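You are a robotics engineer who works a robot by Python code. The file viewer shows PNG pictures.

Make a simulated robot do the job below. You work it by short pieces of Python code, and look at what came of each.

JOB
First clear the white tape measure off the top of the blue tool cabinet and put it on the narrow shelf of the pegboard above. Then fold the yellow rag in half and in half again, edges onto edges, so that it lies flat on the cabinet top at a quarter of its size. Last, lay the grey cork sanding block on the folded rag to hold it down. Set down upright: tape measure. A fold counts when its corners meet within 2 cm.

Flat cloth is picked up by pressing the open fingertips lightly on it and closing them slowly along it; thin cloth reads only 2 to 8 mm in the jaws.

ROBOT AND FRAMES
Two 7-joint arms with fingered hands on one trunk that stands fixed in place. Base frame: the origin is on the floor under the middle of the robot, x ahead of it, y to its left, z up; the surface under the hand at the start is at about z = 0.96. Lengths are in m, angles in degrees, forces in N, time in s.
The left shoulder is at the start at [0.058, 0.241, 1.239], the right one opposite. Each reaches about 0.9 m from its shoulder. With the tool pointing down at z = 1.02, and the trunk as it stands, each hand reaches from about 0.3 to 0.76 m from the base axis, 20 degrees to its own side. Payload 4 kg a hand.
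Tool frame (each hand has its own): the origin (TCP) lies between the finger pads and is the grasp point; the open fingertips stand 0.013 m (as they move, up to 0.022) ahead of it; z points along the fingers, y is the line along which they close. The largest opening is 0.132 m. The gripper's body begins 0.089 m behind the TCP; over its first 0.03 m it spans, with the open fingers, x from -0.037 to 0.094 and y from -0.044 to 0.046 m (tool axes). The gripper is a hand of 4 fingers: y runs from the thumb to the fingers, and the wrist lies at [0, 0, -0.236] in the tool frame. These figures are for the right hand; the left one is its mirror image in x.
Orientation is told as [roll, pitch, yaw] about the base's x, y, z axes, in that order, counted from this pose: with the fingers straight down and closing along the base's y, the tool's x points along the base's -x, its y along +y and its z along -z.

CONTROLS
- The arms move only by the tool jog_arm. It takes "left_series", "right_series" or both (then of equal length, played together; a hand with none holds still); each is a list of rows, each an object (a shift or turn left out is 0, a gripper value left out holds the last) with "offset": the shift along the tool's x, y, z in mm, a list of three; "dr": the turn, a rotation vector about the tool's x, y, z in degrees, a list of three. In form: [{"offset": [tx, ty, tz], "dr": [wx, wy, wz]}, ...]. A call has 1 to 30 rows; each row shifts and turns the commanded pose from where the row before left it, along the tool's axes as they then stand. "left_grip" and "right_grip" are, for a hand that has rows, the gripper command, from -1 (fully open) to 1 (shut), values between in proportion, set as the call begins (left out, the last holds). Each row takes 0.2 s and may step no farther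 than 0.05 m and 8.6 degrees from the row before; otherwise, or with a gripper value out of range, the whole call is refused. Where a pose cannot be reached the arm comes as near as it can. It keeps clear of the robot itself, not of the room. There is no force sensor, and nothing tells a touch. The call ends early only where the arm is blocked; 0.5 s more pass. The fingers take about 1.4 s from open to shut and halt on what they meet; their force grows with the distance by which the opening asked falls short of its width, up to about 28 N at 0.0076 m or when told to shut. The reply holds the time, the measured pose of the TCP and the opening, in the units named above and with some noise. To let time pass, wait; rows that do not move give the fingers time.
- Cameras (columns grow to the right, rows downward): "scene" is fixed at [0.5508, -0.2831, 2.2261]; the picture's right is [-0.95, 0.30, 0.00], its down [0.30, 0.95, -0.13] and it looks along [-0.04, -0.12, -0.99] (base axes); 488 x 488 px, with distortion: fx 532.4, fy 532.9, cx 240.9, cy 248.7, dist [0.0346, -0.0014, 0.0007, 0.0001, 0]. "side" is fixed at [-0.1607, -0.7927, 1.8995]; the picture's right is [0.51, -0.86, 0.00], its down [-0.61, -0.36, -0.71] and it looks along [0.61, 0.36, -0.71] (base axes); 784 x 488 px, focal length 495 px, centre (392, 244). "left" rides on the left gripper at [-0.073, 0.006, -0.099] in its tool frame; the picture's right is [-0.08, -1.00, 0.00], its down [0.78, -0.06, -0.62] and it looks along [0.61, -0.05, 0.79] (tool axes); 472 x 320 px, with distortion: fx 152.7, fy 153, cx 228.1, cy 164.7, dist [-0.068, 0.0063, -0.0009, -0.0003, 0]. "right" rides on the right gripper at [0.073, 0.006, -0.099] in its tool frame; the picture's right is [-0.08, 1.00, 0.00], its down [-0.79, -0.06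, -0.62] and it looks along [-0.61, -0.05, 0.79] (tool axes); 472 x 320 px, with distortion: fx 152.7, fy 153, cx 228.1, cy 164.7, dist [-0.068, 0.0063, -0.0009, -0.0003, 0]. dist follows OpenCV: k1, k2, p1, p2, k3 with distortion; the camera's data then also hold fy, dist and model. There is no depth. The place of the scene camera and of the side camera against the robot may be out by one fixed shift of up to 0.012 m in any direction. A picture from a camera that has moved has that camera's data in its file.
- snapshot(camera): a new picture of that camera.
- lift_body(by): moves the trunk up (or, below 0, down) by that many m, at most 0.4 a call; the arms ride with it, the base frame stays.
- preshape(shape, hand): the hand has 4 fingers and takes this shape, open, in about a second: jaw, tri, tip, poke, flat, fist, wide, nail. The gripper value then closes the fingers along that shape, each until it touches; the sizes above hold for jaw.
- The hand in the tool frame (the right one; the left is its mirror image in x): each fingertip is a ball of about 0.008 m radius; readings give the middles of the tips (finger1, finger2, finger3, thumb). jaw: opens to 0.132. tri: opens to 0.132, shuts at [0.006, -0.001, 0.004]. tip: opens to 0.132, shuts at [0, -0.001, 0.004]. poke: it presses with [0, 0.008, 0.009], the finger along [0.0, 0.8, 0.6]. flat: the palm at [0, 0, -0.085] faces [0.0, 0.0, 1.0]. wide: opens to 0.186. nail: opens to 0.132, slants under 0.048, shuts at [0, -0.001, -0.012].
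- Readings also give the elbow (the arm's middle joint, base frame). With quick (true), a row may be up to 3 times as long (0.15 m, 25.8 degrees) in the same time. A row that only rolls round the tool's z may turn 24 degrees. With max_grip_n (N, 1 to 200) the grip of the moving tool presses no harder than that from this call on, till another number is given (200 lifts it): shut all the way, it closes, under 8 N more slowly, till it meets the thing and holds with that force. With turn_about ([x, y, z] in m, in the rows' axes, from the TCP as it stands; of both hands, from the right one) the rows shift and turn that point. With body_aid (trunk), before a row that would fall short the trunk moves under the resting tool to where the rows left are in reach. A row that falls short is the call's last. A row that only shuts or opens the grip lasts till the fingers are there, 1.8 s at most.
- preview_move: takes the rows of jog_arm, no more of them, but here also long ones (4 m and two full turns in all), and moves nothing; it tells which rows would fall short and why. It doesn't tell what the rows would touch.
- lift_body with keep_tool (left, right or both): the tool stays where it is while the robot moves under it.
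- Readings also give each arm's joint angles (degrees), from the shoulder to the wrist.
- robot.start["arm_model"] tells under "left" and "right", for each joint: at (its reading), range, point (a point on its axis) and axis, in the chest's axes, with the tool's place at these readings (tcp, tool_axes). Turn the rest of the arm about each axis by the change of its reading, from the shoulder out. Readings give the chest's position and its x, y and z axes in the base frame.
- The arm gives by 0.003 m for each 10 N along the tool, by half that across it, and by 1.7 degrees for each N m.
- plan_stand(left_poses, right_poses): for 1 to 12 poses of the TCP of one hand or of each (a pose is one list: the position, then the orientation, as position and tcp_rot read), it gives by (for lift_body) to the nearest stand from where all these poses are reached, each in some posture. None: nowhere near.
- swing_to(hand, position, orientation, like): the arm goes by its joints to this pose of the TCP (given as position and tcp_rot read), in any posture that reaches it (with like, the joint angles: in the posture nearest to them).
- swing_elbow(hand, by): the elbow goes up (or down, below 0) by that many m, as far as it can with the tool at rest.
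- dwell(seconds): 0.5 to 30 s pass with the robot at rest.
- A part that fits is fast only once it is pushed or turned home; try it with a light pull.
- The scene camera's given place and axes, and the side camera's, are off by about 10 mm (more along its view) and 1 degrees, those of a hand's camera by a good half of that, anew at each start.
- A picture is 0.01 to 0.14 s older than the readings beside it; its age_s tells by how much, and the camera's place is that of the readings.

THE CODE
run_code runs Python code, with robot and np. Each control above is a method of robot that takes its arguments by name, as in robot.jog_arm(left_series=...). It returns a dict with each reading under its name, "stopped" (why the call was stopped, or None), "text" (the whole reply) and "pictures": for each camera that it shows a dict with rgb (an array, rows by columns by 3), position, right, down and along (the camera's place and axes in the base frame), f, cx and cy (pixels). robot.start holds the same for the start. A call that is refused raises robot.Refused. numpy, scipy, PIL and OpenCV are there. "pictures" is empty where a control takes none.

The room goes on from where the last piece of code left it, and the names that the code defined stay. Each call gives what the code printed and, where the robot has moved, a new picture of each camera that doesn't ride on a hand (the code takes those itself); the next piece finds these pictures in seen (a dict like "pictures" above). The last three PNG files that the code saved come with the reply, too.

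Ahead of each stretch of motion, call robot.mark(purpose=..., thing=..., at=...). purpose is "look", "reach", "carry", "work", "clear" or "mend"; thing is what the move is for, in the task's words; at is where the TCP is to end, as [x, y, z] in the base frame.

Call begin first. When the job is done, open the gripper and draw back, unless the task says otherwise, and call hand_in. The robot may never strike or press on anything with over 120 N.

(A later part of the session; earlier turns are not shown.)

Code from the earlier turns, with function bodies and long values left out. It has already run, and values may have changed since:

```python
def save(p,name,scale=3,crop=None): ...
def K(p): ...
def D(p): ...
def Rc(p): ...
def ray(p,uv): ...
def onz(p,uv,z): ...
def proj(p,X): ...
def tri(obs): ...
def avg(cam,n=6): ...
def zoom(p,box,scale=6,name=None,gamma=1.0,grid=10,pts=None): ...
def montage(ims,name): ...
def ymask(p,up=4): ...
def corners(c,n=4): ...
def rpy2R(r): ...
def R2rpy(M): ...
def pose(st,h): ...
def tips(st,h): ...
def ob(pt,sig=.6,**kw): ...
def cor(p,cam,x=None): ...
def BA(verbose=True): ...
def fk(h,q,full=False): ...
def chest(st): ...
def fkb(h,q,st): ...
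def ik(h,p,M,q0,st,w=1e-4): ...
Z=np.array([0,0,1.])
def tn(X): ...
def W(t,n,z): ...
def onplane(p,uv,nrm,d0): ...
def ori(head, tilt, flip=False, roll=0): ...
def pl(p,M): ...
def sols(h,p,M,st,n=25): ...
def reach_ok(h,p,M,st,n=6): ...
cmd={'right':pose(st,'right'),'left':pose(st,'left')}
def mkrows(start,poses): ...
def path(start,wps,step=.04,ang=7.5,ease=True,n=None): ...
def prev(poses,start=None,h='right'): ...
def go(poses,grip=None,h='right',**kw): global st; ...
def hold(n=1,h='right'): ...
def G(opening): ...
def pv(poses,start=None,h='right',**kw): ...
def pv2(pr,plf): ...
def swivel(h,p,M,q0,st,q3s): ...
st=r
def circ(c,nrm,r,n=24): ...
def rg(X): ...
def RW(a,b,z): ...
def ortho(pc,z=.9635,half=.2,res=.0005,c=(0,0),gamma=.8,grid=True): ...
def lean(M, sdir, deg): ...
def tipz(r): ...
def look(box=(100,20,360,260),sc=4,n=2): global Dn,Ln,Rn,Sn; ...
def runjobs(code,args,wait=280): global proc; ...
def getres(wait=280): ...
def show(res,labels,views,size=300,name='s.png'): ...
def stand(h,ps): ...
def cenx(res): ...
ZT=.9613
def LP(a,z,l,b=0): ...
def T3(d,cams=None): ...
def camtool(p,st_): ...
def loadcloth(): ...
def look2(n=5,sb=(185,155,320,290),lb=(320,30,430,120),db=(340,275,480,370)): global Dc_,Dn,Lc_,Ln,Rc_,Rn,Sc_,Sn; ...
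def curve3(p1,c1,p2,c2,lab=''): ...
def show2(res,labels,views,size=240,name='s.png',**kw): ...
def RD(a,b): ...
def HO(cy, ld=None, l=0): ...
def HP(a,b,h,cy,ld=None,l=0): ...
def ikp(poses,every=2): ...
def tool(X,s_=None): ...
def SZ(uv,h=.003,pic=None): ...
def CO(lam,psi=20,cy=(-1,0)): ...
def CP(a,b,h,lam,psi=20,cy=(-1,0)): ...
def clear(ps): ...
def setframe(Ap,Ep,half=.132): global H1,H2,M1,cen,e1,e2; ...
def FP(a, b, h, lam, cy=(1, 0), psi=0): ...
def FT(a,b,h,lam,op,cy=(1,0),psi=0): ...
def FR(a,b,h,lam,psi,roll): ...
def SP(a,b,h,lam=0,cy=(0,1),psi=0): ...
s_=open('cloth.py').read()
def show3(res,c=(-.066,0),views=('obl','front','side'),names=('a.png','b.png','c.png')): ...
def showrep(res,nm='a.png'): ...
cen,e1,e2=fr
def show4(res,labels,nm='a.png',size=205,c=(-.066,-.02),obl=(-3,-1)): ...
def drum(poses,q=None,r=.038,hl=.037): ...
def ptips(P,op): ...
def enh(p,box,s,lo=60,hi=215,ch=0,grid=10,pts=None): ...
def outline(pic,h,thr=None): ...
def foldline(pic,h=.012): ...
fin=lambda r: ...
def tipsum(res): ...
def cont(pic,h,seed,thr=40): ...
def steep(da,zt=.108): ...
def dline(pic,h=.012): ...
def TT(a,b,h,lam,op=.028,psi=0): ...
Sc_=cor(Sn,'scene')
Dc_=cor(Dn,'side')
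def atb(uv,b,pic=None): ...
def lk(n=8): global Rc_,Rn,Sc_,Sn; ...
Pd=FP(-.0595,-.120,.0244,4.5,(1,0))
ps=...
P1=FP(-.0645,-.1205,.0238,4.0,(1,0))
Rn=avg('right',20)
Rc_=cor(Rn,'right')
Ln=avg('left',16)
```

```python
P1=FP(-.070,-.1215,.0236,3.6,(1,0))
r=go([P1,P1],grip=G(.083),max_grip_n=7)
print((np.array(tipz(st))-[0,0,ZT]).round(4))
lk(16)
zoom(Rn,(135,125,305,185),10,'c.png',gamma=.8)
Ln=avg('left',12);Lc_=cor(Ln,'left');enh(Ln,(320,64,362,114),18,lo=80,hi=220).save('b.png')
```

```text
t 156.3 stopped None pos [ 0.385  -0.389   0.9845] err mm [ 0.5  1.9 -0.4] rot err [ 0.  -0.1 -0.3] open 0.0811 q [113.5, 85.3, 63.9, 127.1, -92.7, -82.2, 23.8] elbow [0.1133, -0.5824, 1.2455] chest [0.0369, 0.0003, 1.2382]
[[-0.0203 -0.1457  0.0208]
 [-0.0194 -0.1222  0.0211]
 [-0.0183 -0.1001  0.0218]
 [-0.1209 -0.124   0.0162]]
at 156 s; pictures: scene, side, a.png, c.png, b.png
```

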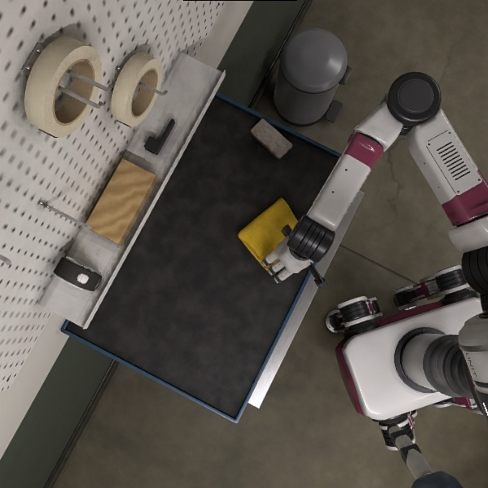

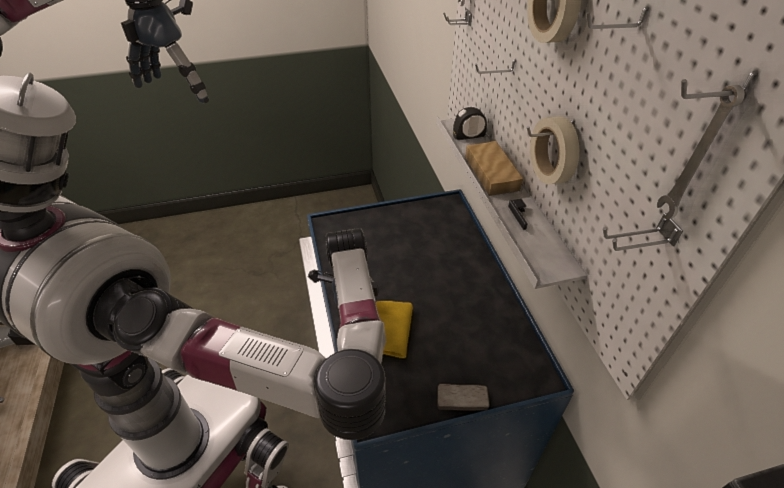

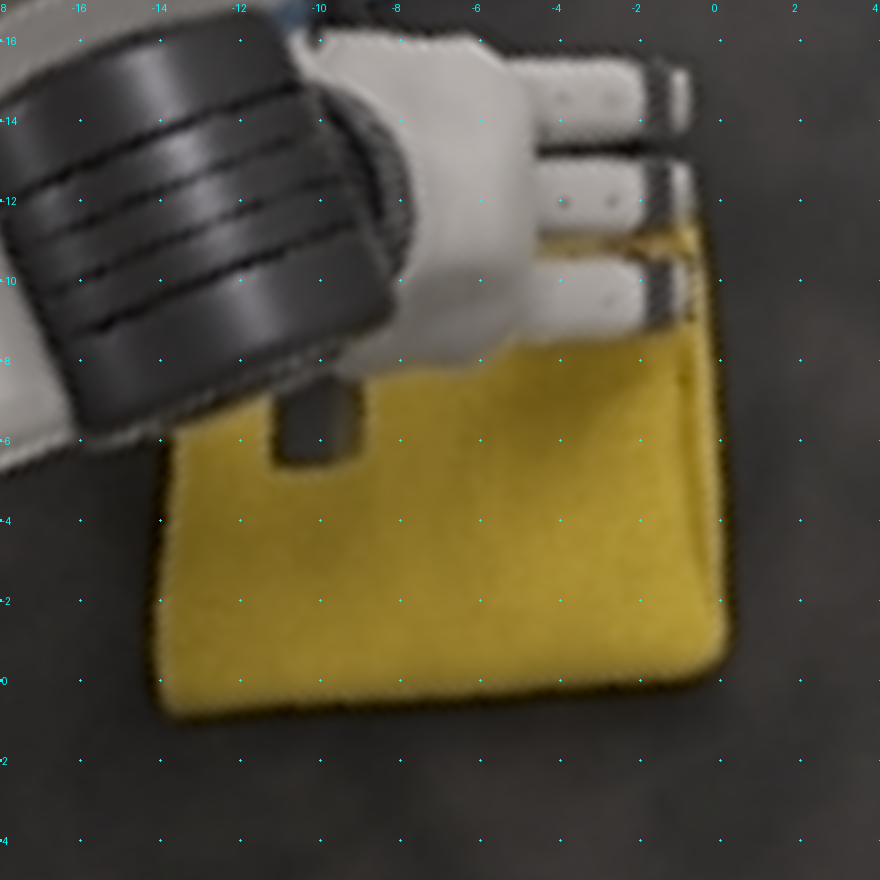

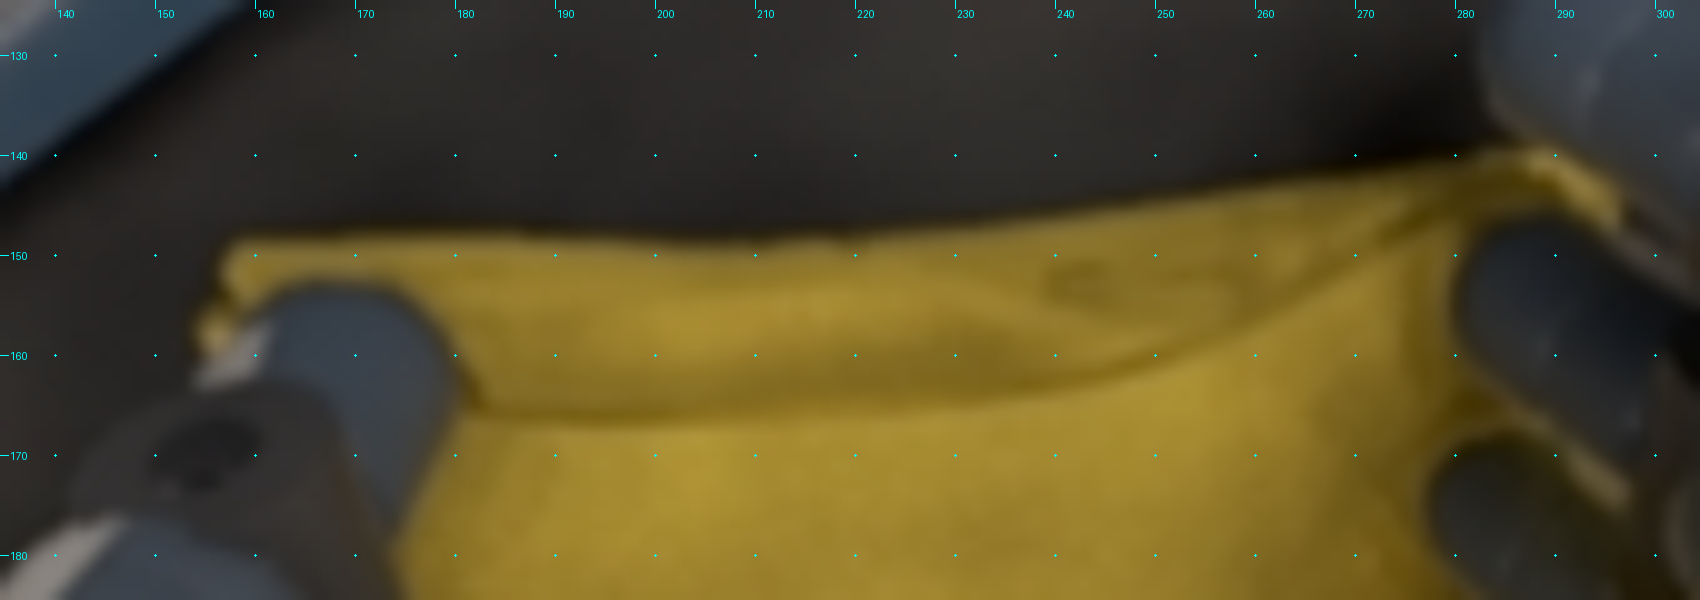

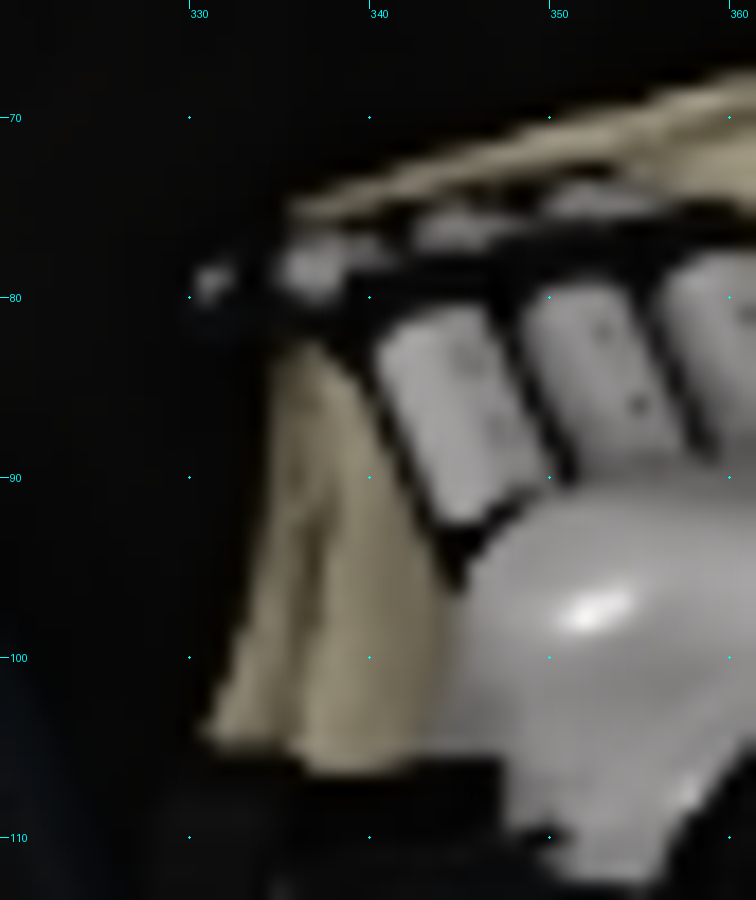

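```python
Pu=FP(-.070,-.092,.066,0,(1,0))
robot.mark(purpose='clear',thing='yellow rag',at=[float(x) for x in Pu[0]])
ps=path(cmd['right'],[FP(-.070,-.121,.040,3,(1,0)),FP(-.070,-.110,.058,1.5,(1,0)),Pu],step=.016,ang=3)
r=go(ps)
print((np.array(tipz(st))-[0,0,ZT]).round(4))
lk(16)
zoom(Rn,(140,80,310,210),9,'c.png',gamma=.8)
Ln=avg('left',12);Lc_=cor(Ln,'left');enh(Ln,(320,64,362,114),18,lo=80,hi=220).save('b.png')
```

```text
t 158.0 stopped None pos [ 0.3946 -0.4174  1.028 ] err mm [1.  1.6 0.7] rot err [-0.3 -0.2 -0.1] open 0.0837 q [118.1, 84.2, 66.5, 120.8, -86.6, -91.1, 18.4] elbow [0.1207, -0.58, 1.2562] chest [0.0369, 0.0001, 1.2383]
[[-0.0202 -0.1159  0.0612]
 [-0.0188 -0.0933  0.0615]
 [-0.018  -0.0703  0.0622]
 [-0.1205 -0.0935  0.0635]]
at 158 s; pictures: scene, side, a.png, c.png, b.png
```

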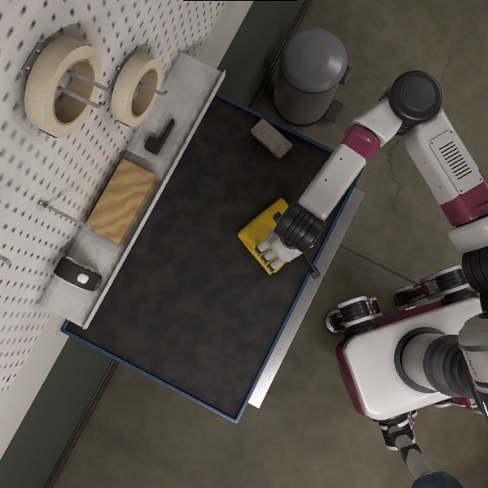

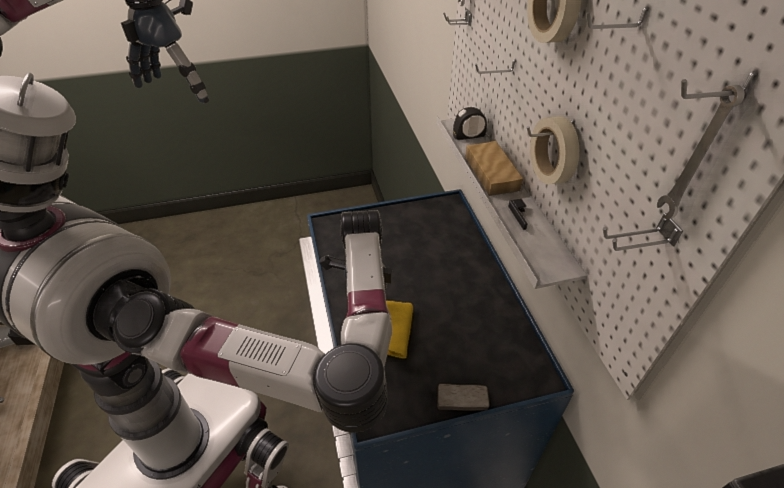

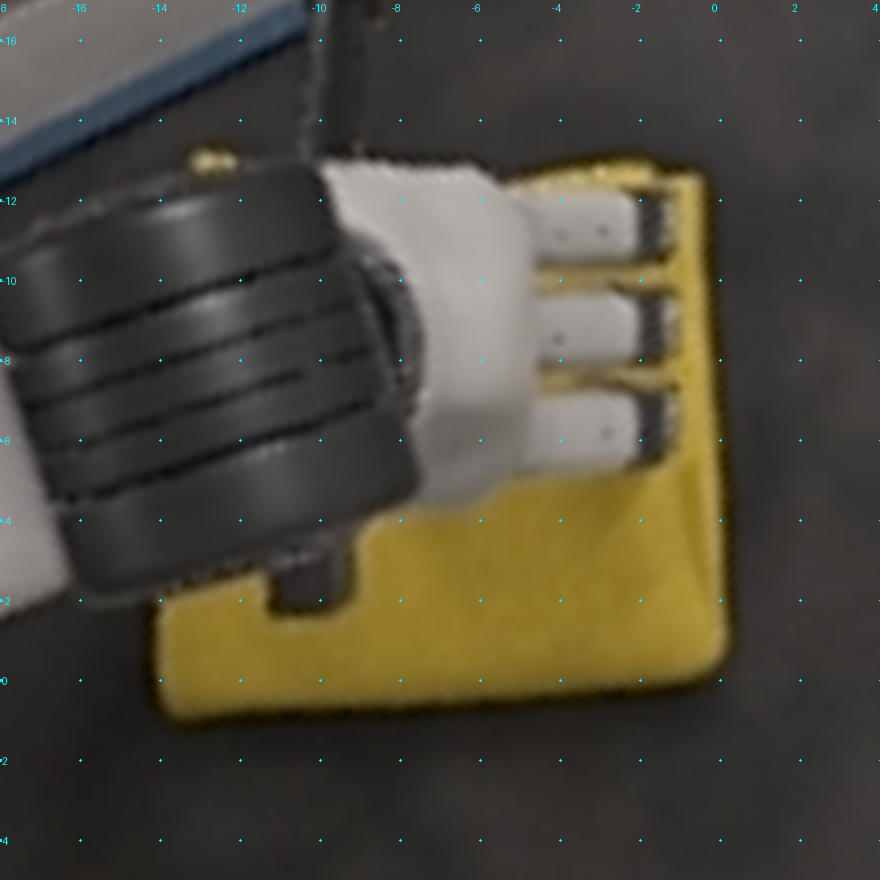

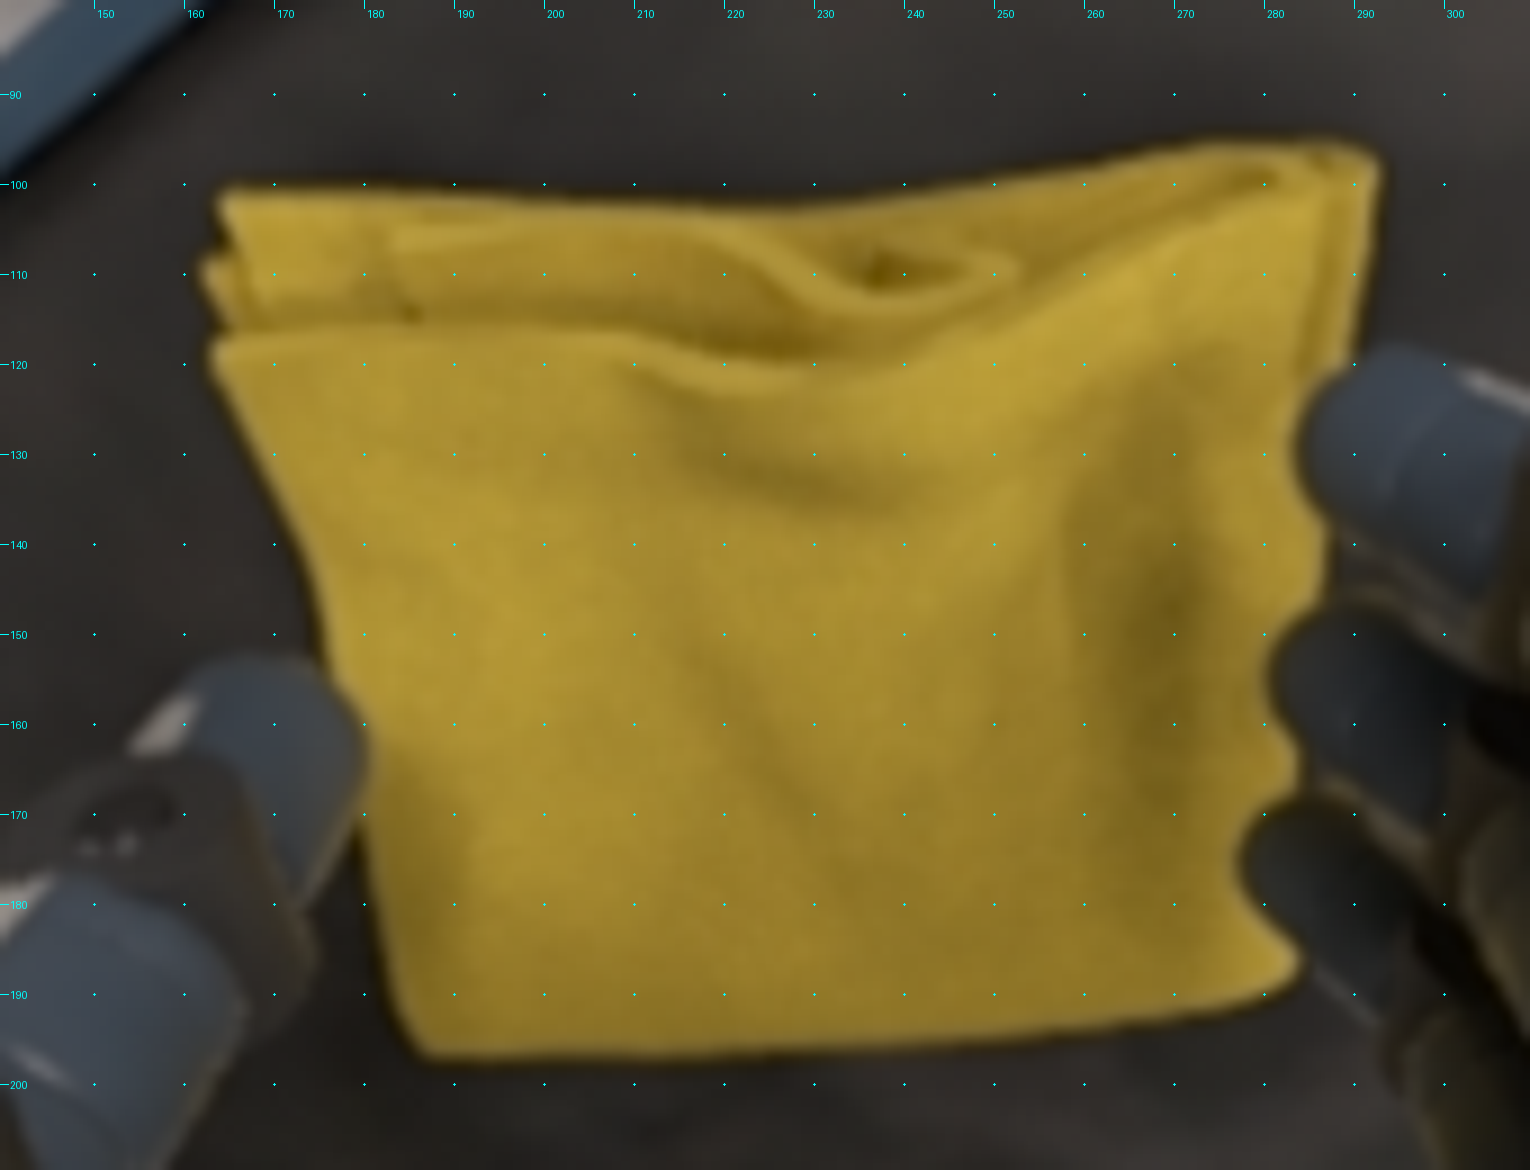

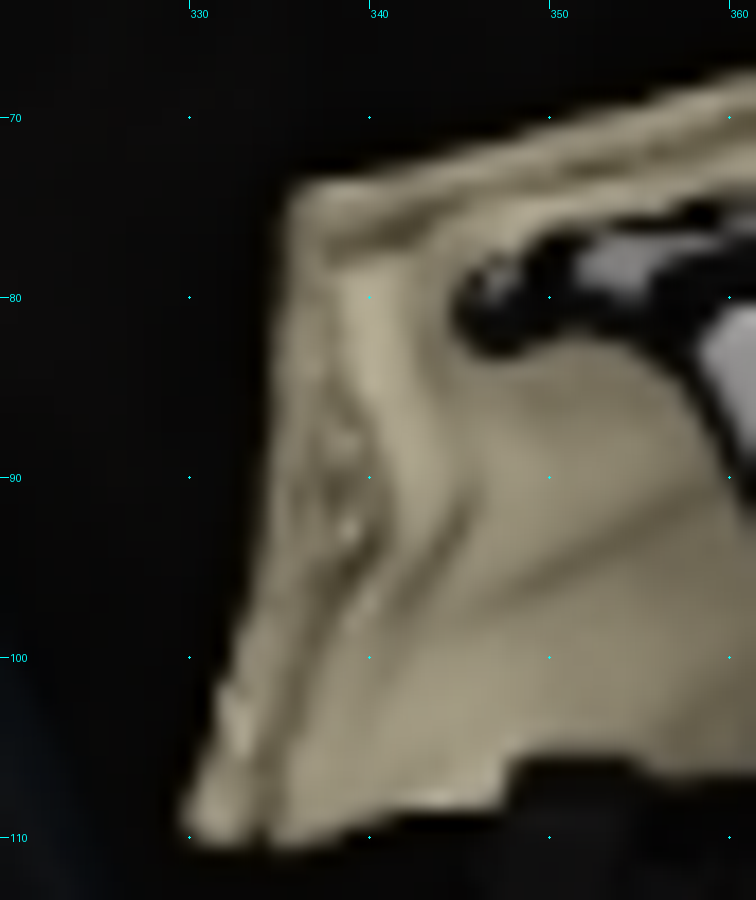

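```python
st52=(Sc_,Lc_,Dc_,Rc_)
for n,uv,h in [('A',(162.3,108.5),.002),('B',(164,101.5),.007),('C',(183.3,106),.010),('Cside',(185,114),.010),('E',(163,118),.013),('F1',(292.5,98),.008),('F2',(285.5,99),.02),('Zlow',(235,107),.013),('Zup',(252.5,109.5),.02),('hump0',(218,105),.010),('Emid',(200,116.5),.016),('Cmid',(200,105),.011)]: print(n,SZ(uv,h,Rc_))
enh(Rn,(155,90,300,130),13,lo=110,hi=195).save('c.png')
```

```text
A [-0.1404 -0.1222  0.002 ]
B [-0.1342 -0.1303  0.007 ]
C [-0.1149 -0.1249  0.01  ]
Cside [-0.1151 -0.1167  0.01  ]
E [-0.1379 -0.1157  0.013 ]
F1 [-0.0059 -0.1241  0.008 ]
F2 [-0.0171 -0.1269  0.02  ]
Zlow [-0.0636 -0.1205  0.013 ]
Zup [-0.0474 -0.1192  0.02  ]
hump0 [-0.0802 -0.1229  0.01  ]
Emid [-0.0989 -0.1149  0.016 ]
Cmid [-0.0979 -0.1247  0.011 ]
at 158 s; pictures: c.png
```

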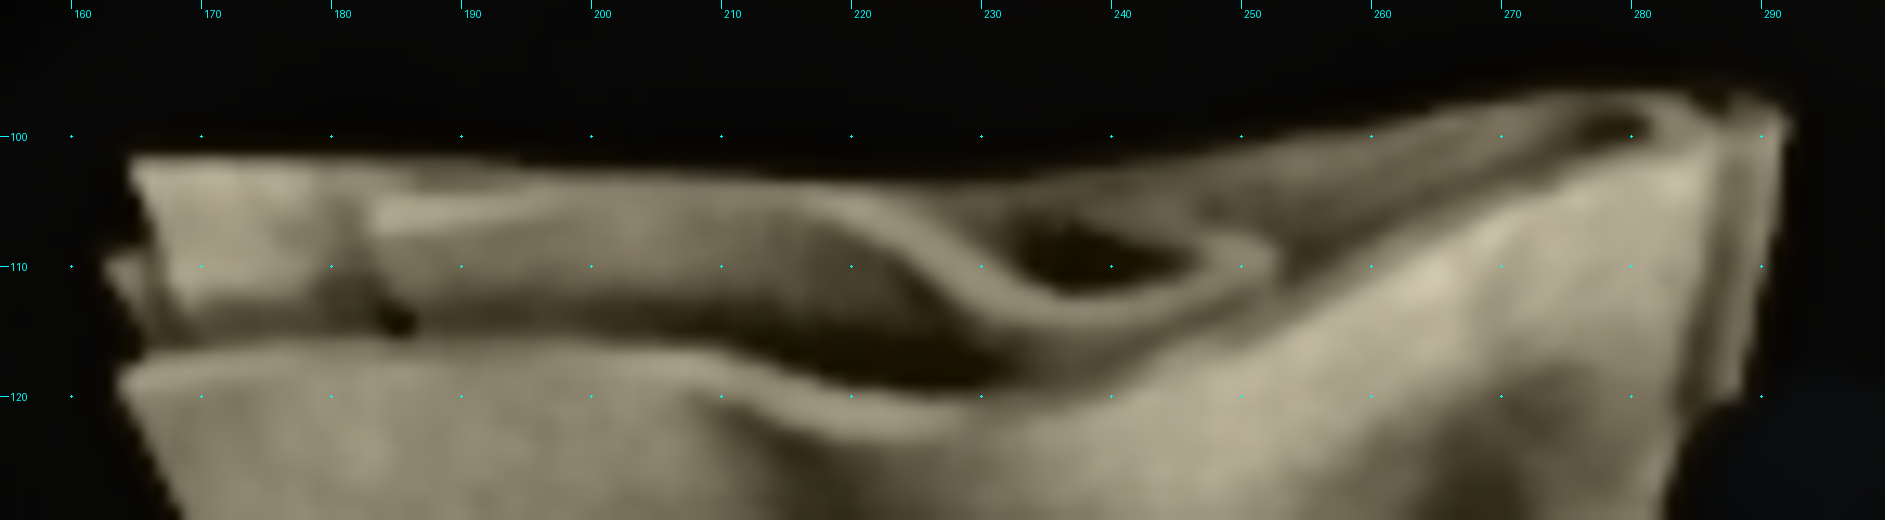

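```python
def TH(a,b,h,lam,op):
    _,M=FP(0,0,0,lam,(1,0));return (RW(a,b,ZT+h)-M@np.array([0,-op/2-.009,.004]),M)
op=.057
Pd=TH(-.097,-.1195,.0145,4.3,op)
robot.mark(purpose='mend',thing='yellow rag: draw the pleat out of the inner layer',at=[float(x) for x in Pd[0]])
wps=[TH(-.097,-.122,.040,9,op),TH(-.097,-.126,.026,11,op),TH(-.097,-.1245,.0198,11,op),TH(-.097,-.1175,.0192,11,op)]
ps=path(cmd['right'],wps[:2],step=.014,ang=4,ease=False)+[wps[2],TH(-.097,-.121,.0194,11,op),wps[3]]
print(len(ps))
r=go(ps,grip=G(op),max_grip_n=10)
print((np.array(tipz(st))-[0,0,ZT]).round(4))
lk(16)
zoom(Rn,(135,125,305,185),10,'c.png',gamma=.8)
Ln=avg('left',12);Lc_=cor(Ln,'left');enh(Ln,(320,64,362,114),18,lo=80,hi=220).save('b.png')
```

```text
7
t 159.8 stopped None pos [ 0.395  -0.3919  0.9919] err mm [0.6 0.  0.3] rot err [ 0.1  0.  -0.1] open 0.0468 q [115.4, 90.1, 63.2, 129.7, -96.2, -77.4, 22.6] elbow [0.0889, -0.5825, 1.2355] chest [0.0369, 0.0003, 1.2383]
[[-0.0297 -0.1401  0.0303]
 [-0.029  -0.1166  0.0314]
 [-0.0286 -0.0945  0.0314]
 [-0.0922 -0.1176  0.0208]]
at 160 s; pictures: scene, side, a.png, c.png, b.png
```

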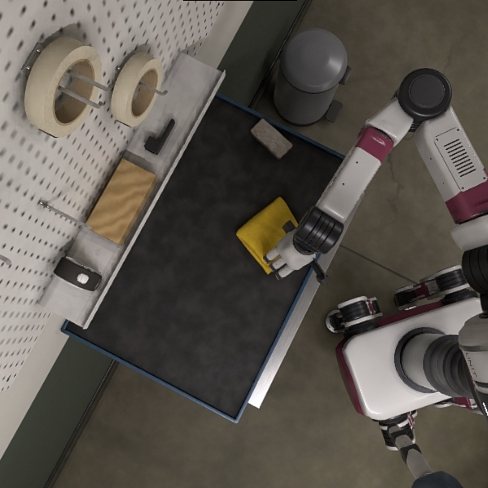

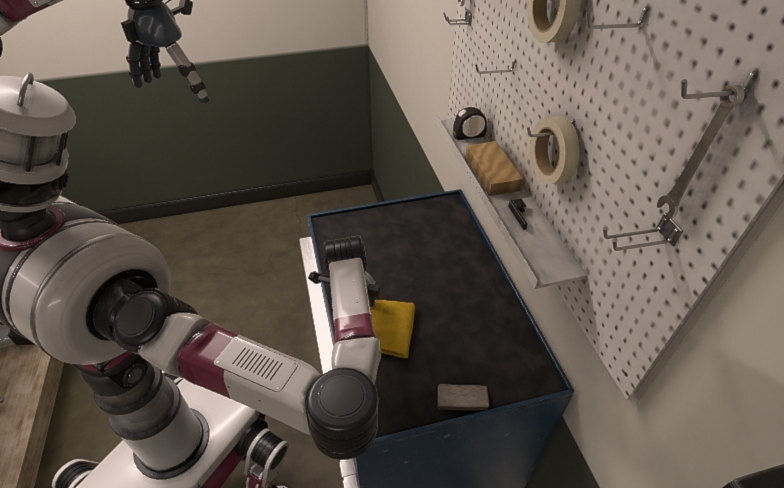

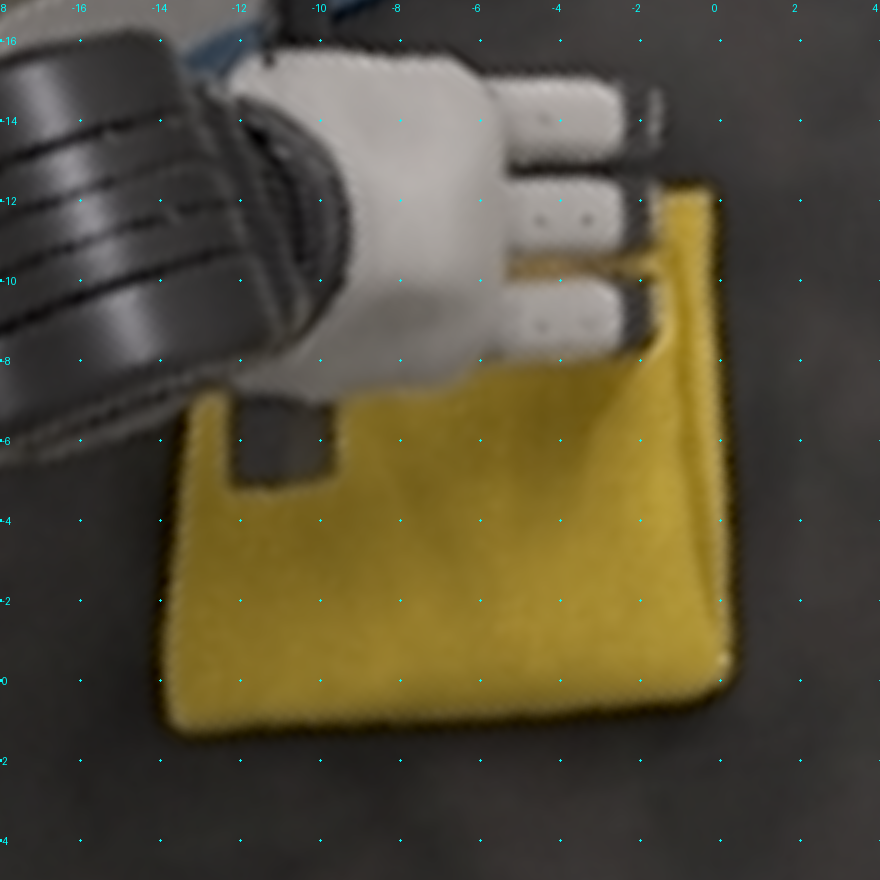

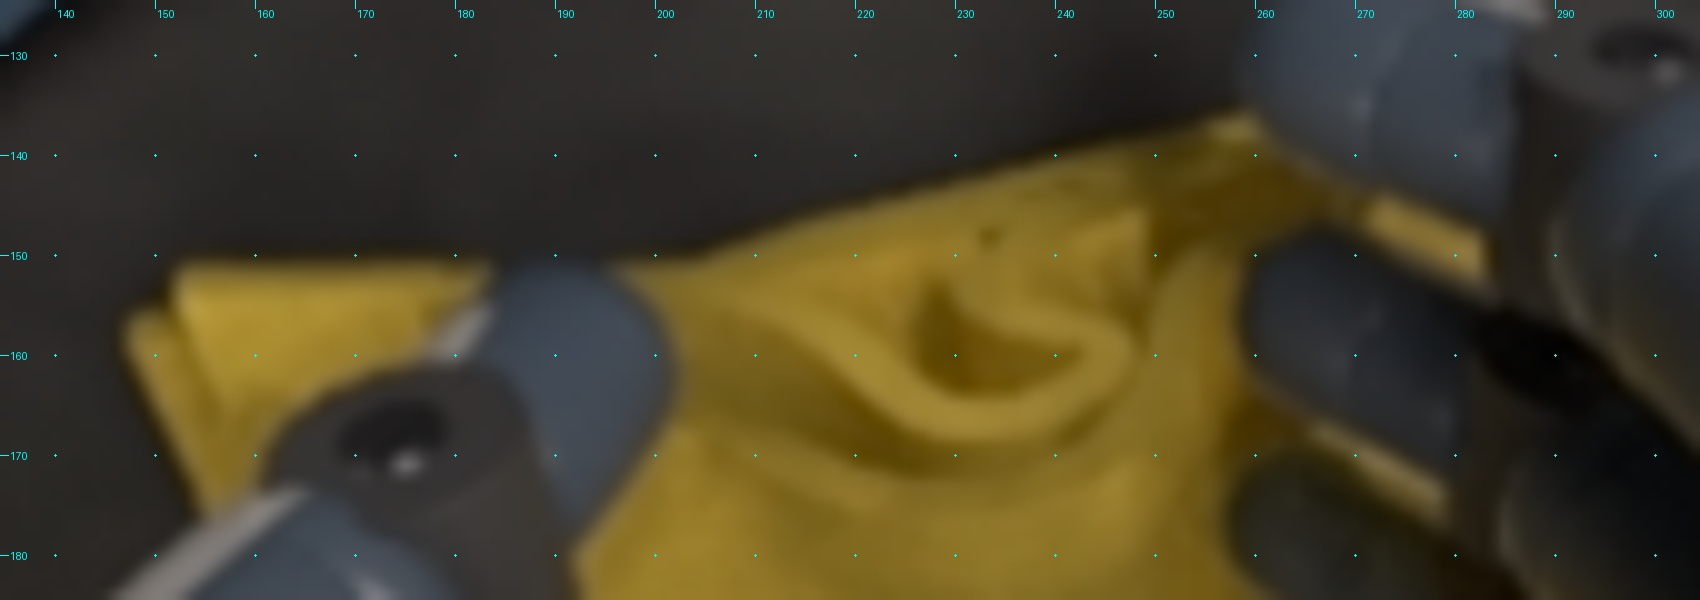

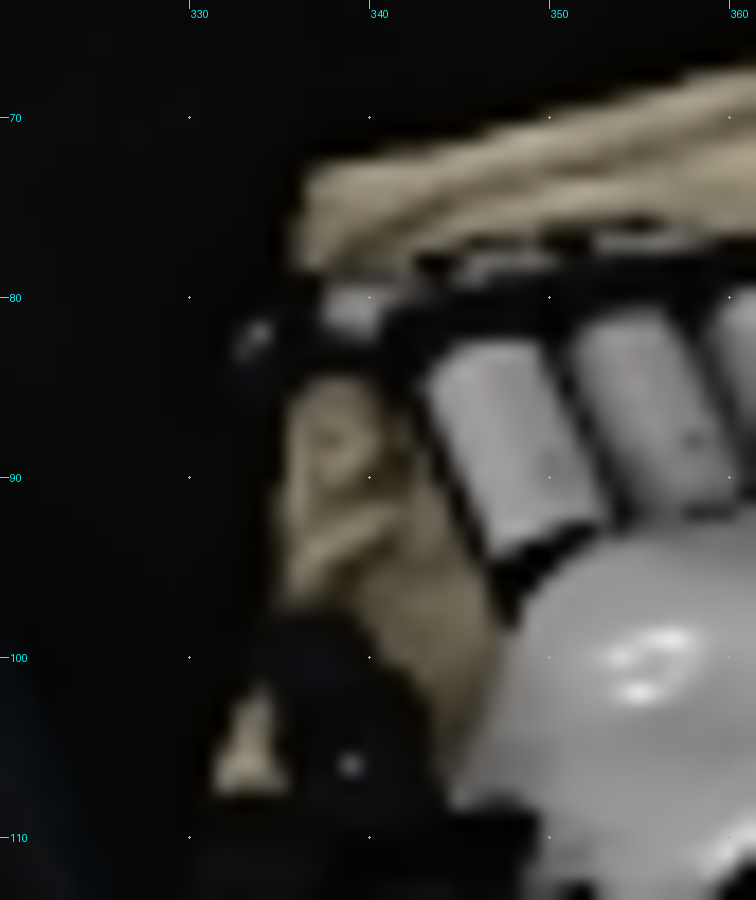

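```python
s_=robot.snapshot(camera='right');print(s_['t'],s_['right_opening'],(np.array(tipz(s_))-[0,0,ZT]).round(4))
print(s_['text'][:900])
Rn=avg('right',16);Rc_=cor(Rn,'right')
for n,uv,h in [('A',(147,157.5),.002),('B',(152,152),.007),('Bedge',(178,151),.007),('Cedge',(205,154),.011),('Eedge',(205,167),.016),('Zlow',(229.5,153),.013),('Zup',(247.5,159),.022),('thumb',(190,162),.0208)]: print(n,SZ(uv,h,Rc_))
enh(Rn,(140,130,270,190),14,lo=60,hi=185).save('c.png')
```

```text
Traceback (most recent call last):
  File "code164", line 1, in <module>
    s_=robot.snapshot(camera='right');print(s_['t'],s_['right_opening'],(np.array(tipz(s_))-[0,0,ZT]).round(4))
                                            ~~^^^^^
KeyError: 't'
at 160 s; pictures: none, as the robot has not moved
```

```python
print(s_.keys(), s_['text'][:300])
print(st['text'][:1200])
Rn=avg('right',16);Rc_=cor(Rn,'right')
for n,uv,h in [('A',(147,157.5),.002),('B',(152,152),.007),('Bedge',(178,151),.007),('Cedge',(205,154),.011),('Eedge',(205,167),.016),('Zlow',(229.5,153),.013),('Zup',(247.5,159),.022),('thumb',(190,162),.0208)]: print(n,SZ(uv,h,Rc_))
enh(Rn,(140,130,270,190),14,lo=60,hi=185).save('c.png')
```

```text
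dict_keys(['stopped', 'text', 'taken', 'pictures']) taken
t: 159.8
left_position: [0.3883, -0.0013, 1.4419]
left_tcp_rot: [0.0, 0.0, 0.0]
left_opening: 0.1316
left_shape: jaw
left_fingertips: [[-0.0235, 0.0736, 0.005], [-0.0003, 0.0738, 0.0059], [0.0225, 0.074, 0.0051], [-0.0002, -0.0757, 0.0046]]
left_joint angles: [166.5, -4.1, 45.1, 60.0, -8.2, -106.2, 132.4]
left_elbow: [0.1699, 0.1931, 1.5628]
right_position: [0.395, -0.3919, 0.9919]
right_tcp_rot: [11.0, 0.1, -72.2]
right_opening: 0.0468
right_shape: jaw
right_fingertips: [[0.0228, 0.0299, 0.0062], [-0.0007, 0.0309, 0.0052], [-0.0228, 0.0314, 0.0052], [0.0002, -0.0332, 0.0035]]
right_joint angles: [115.4, 90.1, 63.2, 129.7, -96.2, -77.4, 22.6]
right_elbow: [0.0889, -0.5825, 1.2355]
right joints allow a turn about the tool's z of: [150.0, -190.0]
trunk travel left (down, up): [-0.251, 0.1]
chest position: [0.0369, 0.0003, 1.2383]
chest axes: [[0.9995, 0.0, -0.0302], [0.0, 1.0, 0.0], [0.0302, 0.0, 0.9995]]
A [-0.1353 -0.1192  0.002 ]
B [-0.127  -0.1266  0.007 ]
Bedge [-0.1054 -0.1231  0.007 ]
Cedge [-0.0825 -0.1177  0.011 ]
Eedge [-0.0847 -0.1071  0.016 ]
Zlow [-0.0606 -0.1155  0.013 ]
Zup [-0.0464 -0.1119  0.022 ]
thumb [-0.0958 -0.1188  0.0208]
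at 160 s; pictures: c.png
```

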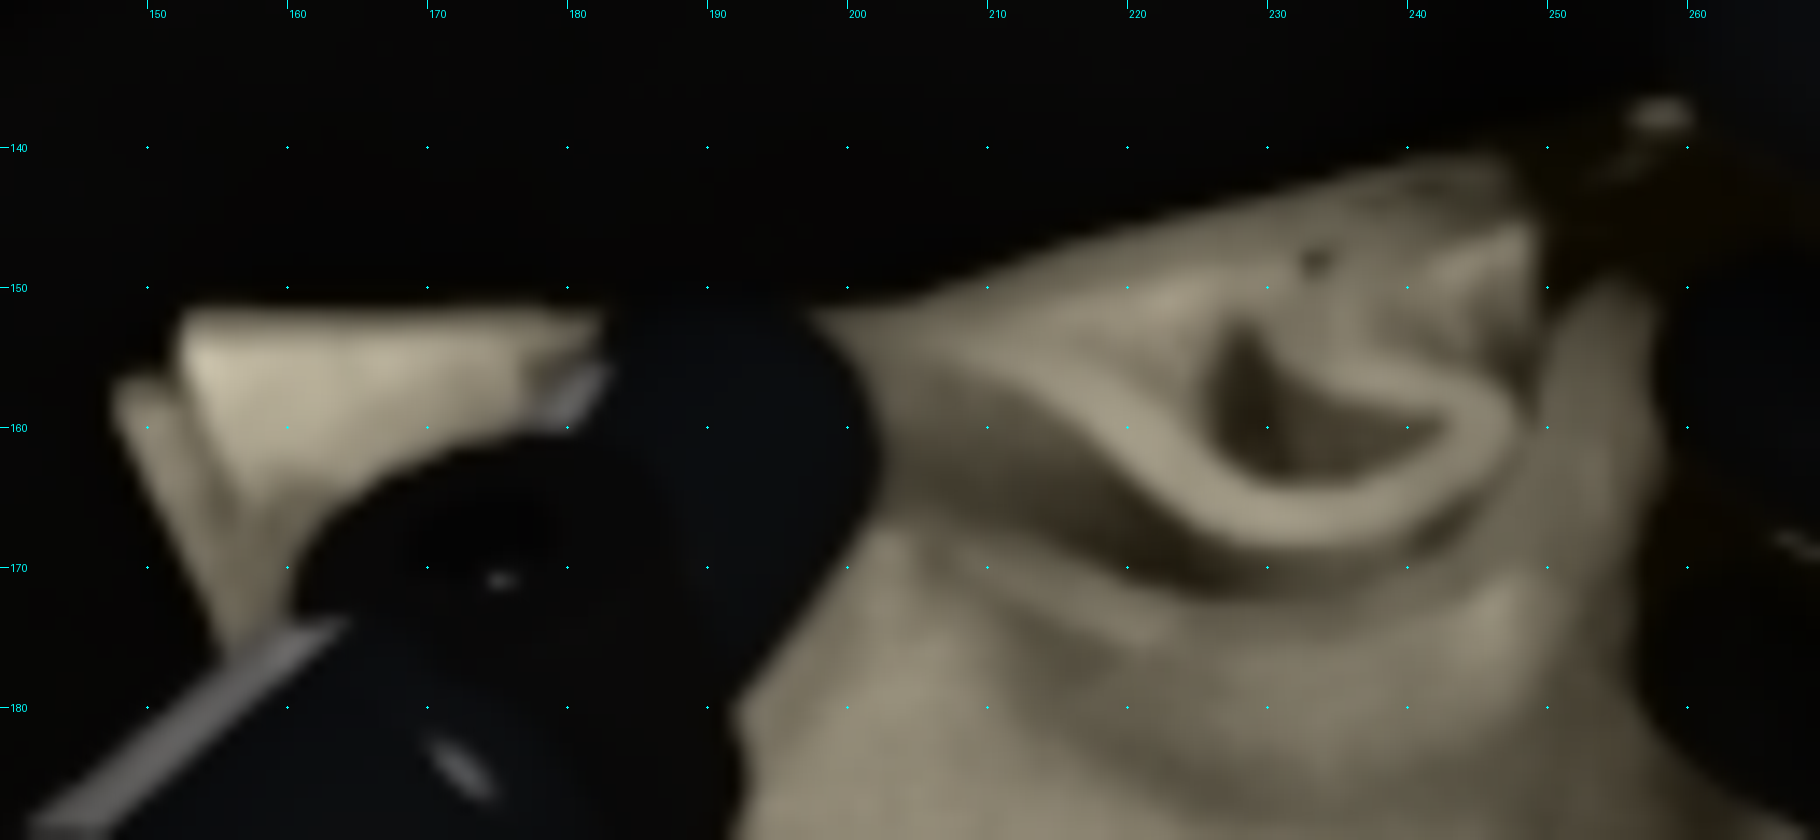

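```python
op=.0468
print(ptips(cmd['right'],op))
ps=[TH(-.0925,-.1172,.0203,8,op),TH(-.0925,-.1168,.0195,5,op),TH(-.0925,-.1165,.0183,2.8,op)]
r=go(ps)
print((np.array(tipz(st))-[0,0,ZT]).round(4))
lk(12)
zoom(Rn,(135,125,305,190),10,'c.png',gamma=.8)
for n,uv,h in [('thumb',(190,162),.019)]: print(n,SZ(uv,h,Rc_))
```

```text
[[-0.0292 -0.1405  0.0314]
 [-0.0292 -0.1175  0.0314]
 [-0.0292 -0.0945  0.0314]
 [-0.091  -0.1175  0.0204]]
t 160.9 stopped None pos [ 0.3953 -0.3923  0.986 ] err mm [0.  0.4 0.8] rot err [-0.3 -0.1 -0.2] open 0.0463 q [114.8, 83.0, 62.2, 124.7, -91.9, -82.0, 23.5] elbow [0.1239, -0.576, 1.2534] chest [0.0367, 0.0003, 1.2383]
[[-0.0299 -0.1395  0.0198]
 [-0.03   -0.1167  0.0206]
 [-0.0301 -0.0931  0.0217]
 [-0.0932 -0.1172  0.0196]]
thumb [-0.0959 -0.1174  0.019 ]
at 161 s; pictures: scene, side, a.png, c.png
```

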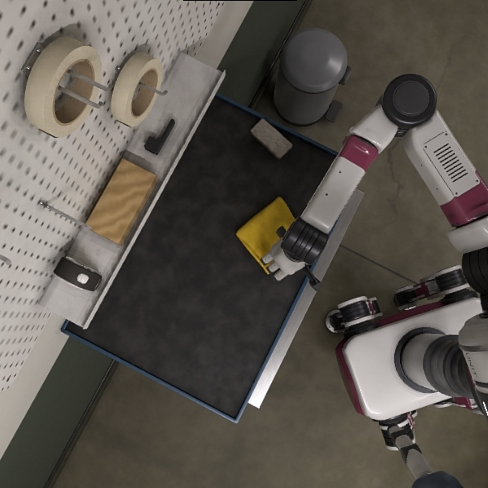

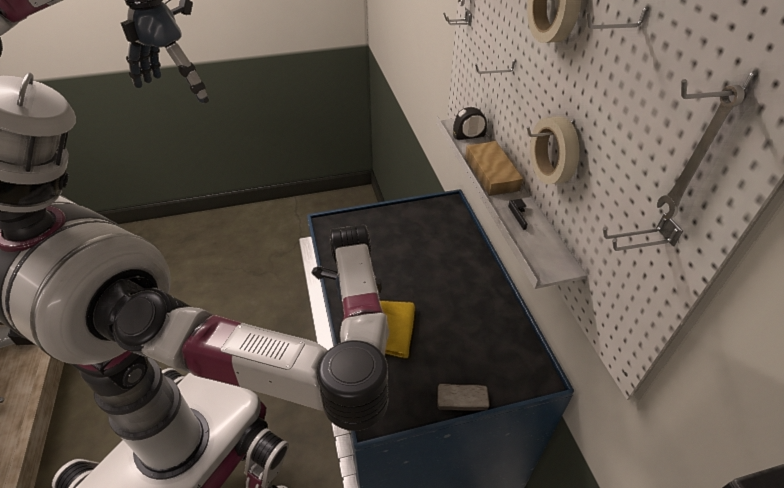

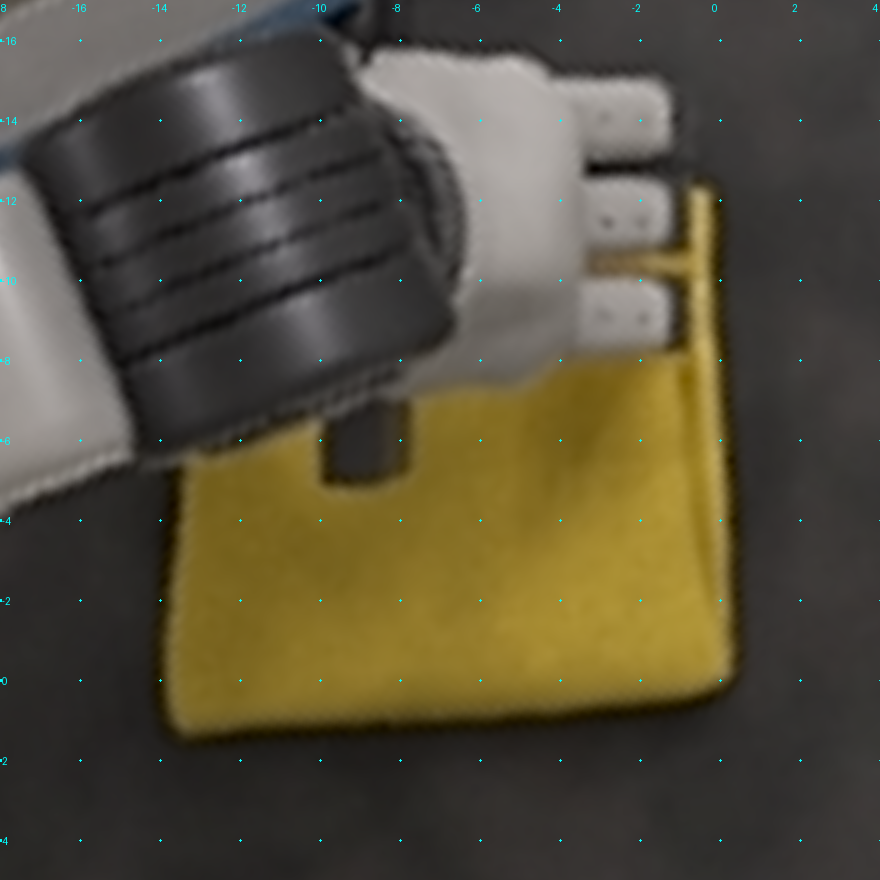

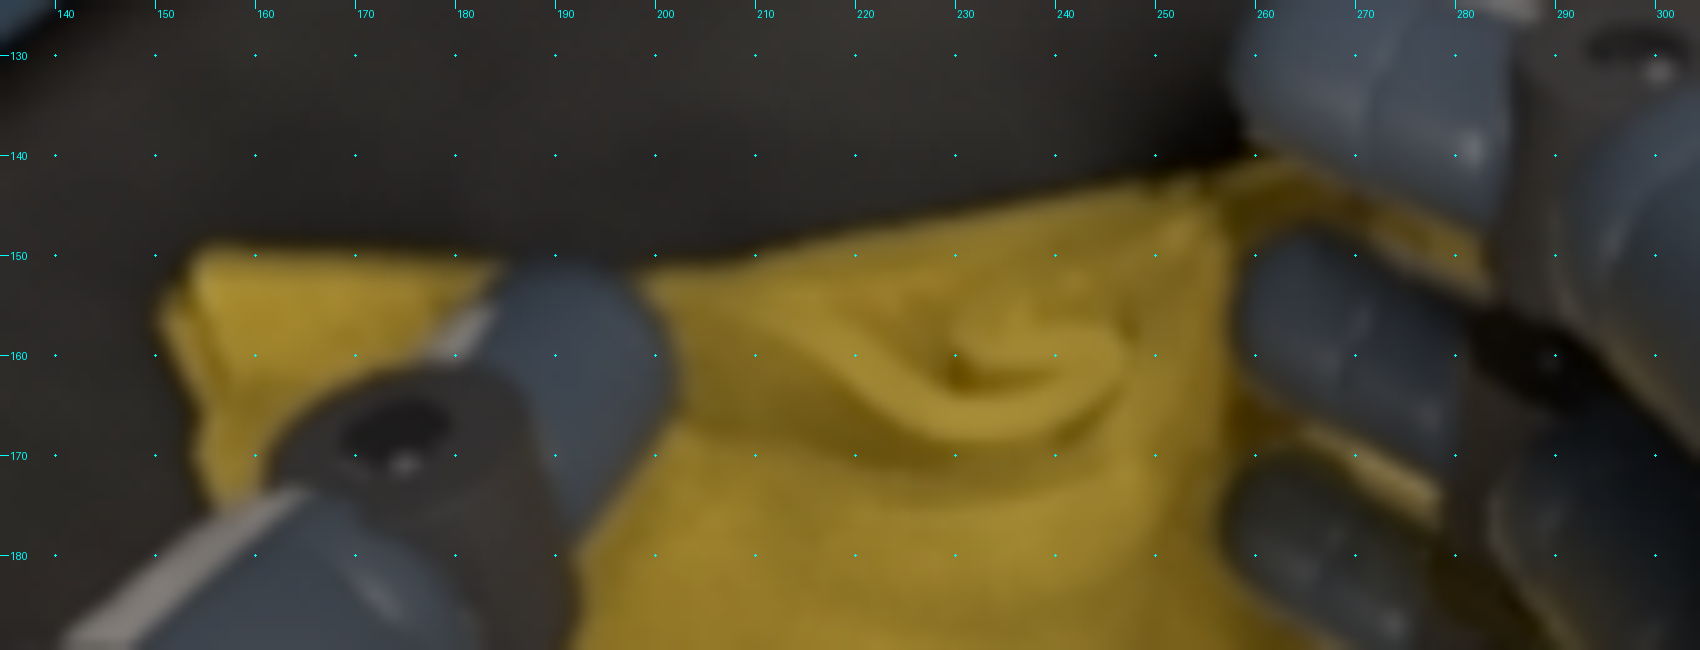

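```python
R_a=Rn
p0,M0=cmd['right']
def shifted(da,db,dh,lam): 
    _,M=FP(0,0,0,lam,(1,0));return (p0+da*e1+db*e2+dh*Z,M)
r=go([shifted(0,0,-.0014,2.8)])
print((np.array(tipz(st))-[0,0,ZT]).round(4))
r=go([shifted(-.005,.0005,-.0014,2.6)]*2,grip=G(.058),max_grip_n=7)
print((np.array(tipz(st))-[0,0,ZT]).round(4))
lk(12)
zoom(Rn,(135,125,305,190),10,'c.png',gamma=.8)
Ln=avg('left',12);Lc_=cor(Ln,'left');enh(Ln,(320,64,362,114),18,lo=80,hi=220).save('b.png')
```

```text
t 161.5 stopped None pos [ 0.3958 -0.3913  0.984 ] err mm [0.5 1.4 0.2] rot err [-0.3 -0.1 -0.2] open 0.0463 q [114.7, 83.1, 62.1, 124.7, -92.1, -81.8, 23.4] elbow [0.128, -0.5777, 1.2532] chest [0.0369, 0.0005, 1.2383]
[[-0.0291 -0.1403  0.0178]
 [-0.0292 -0.1175  0.0186]
 [-0.0293 -0.0939  0.0197]
 [-0.0924 -0.118   0.0176]]
t 162.4 stopped None pos [ 0.3896 -0.3959  0.9843] err mm [-1.  -1.2  0.5] rot err [-0.1  0.1 -0. ] open 0.0574 q [114.9, 84.1, 62.0, 125.1, -91.9, -82.4, 22.7] elbow [0.1189, -0.5809, 1.2481] chest [0.0367, 0.0003, 1.2383]
[[-0.0288 -0.1376  0.0195]
 [-0.0292 -0.116   0.0194]
 [-0.031  -0.0921  0.0192]
 [-0.1041 -0.1155  0.018 ]]
at 162 s; pictures: scene, side, a.png, c.png, b.png
```

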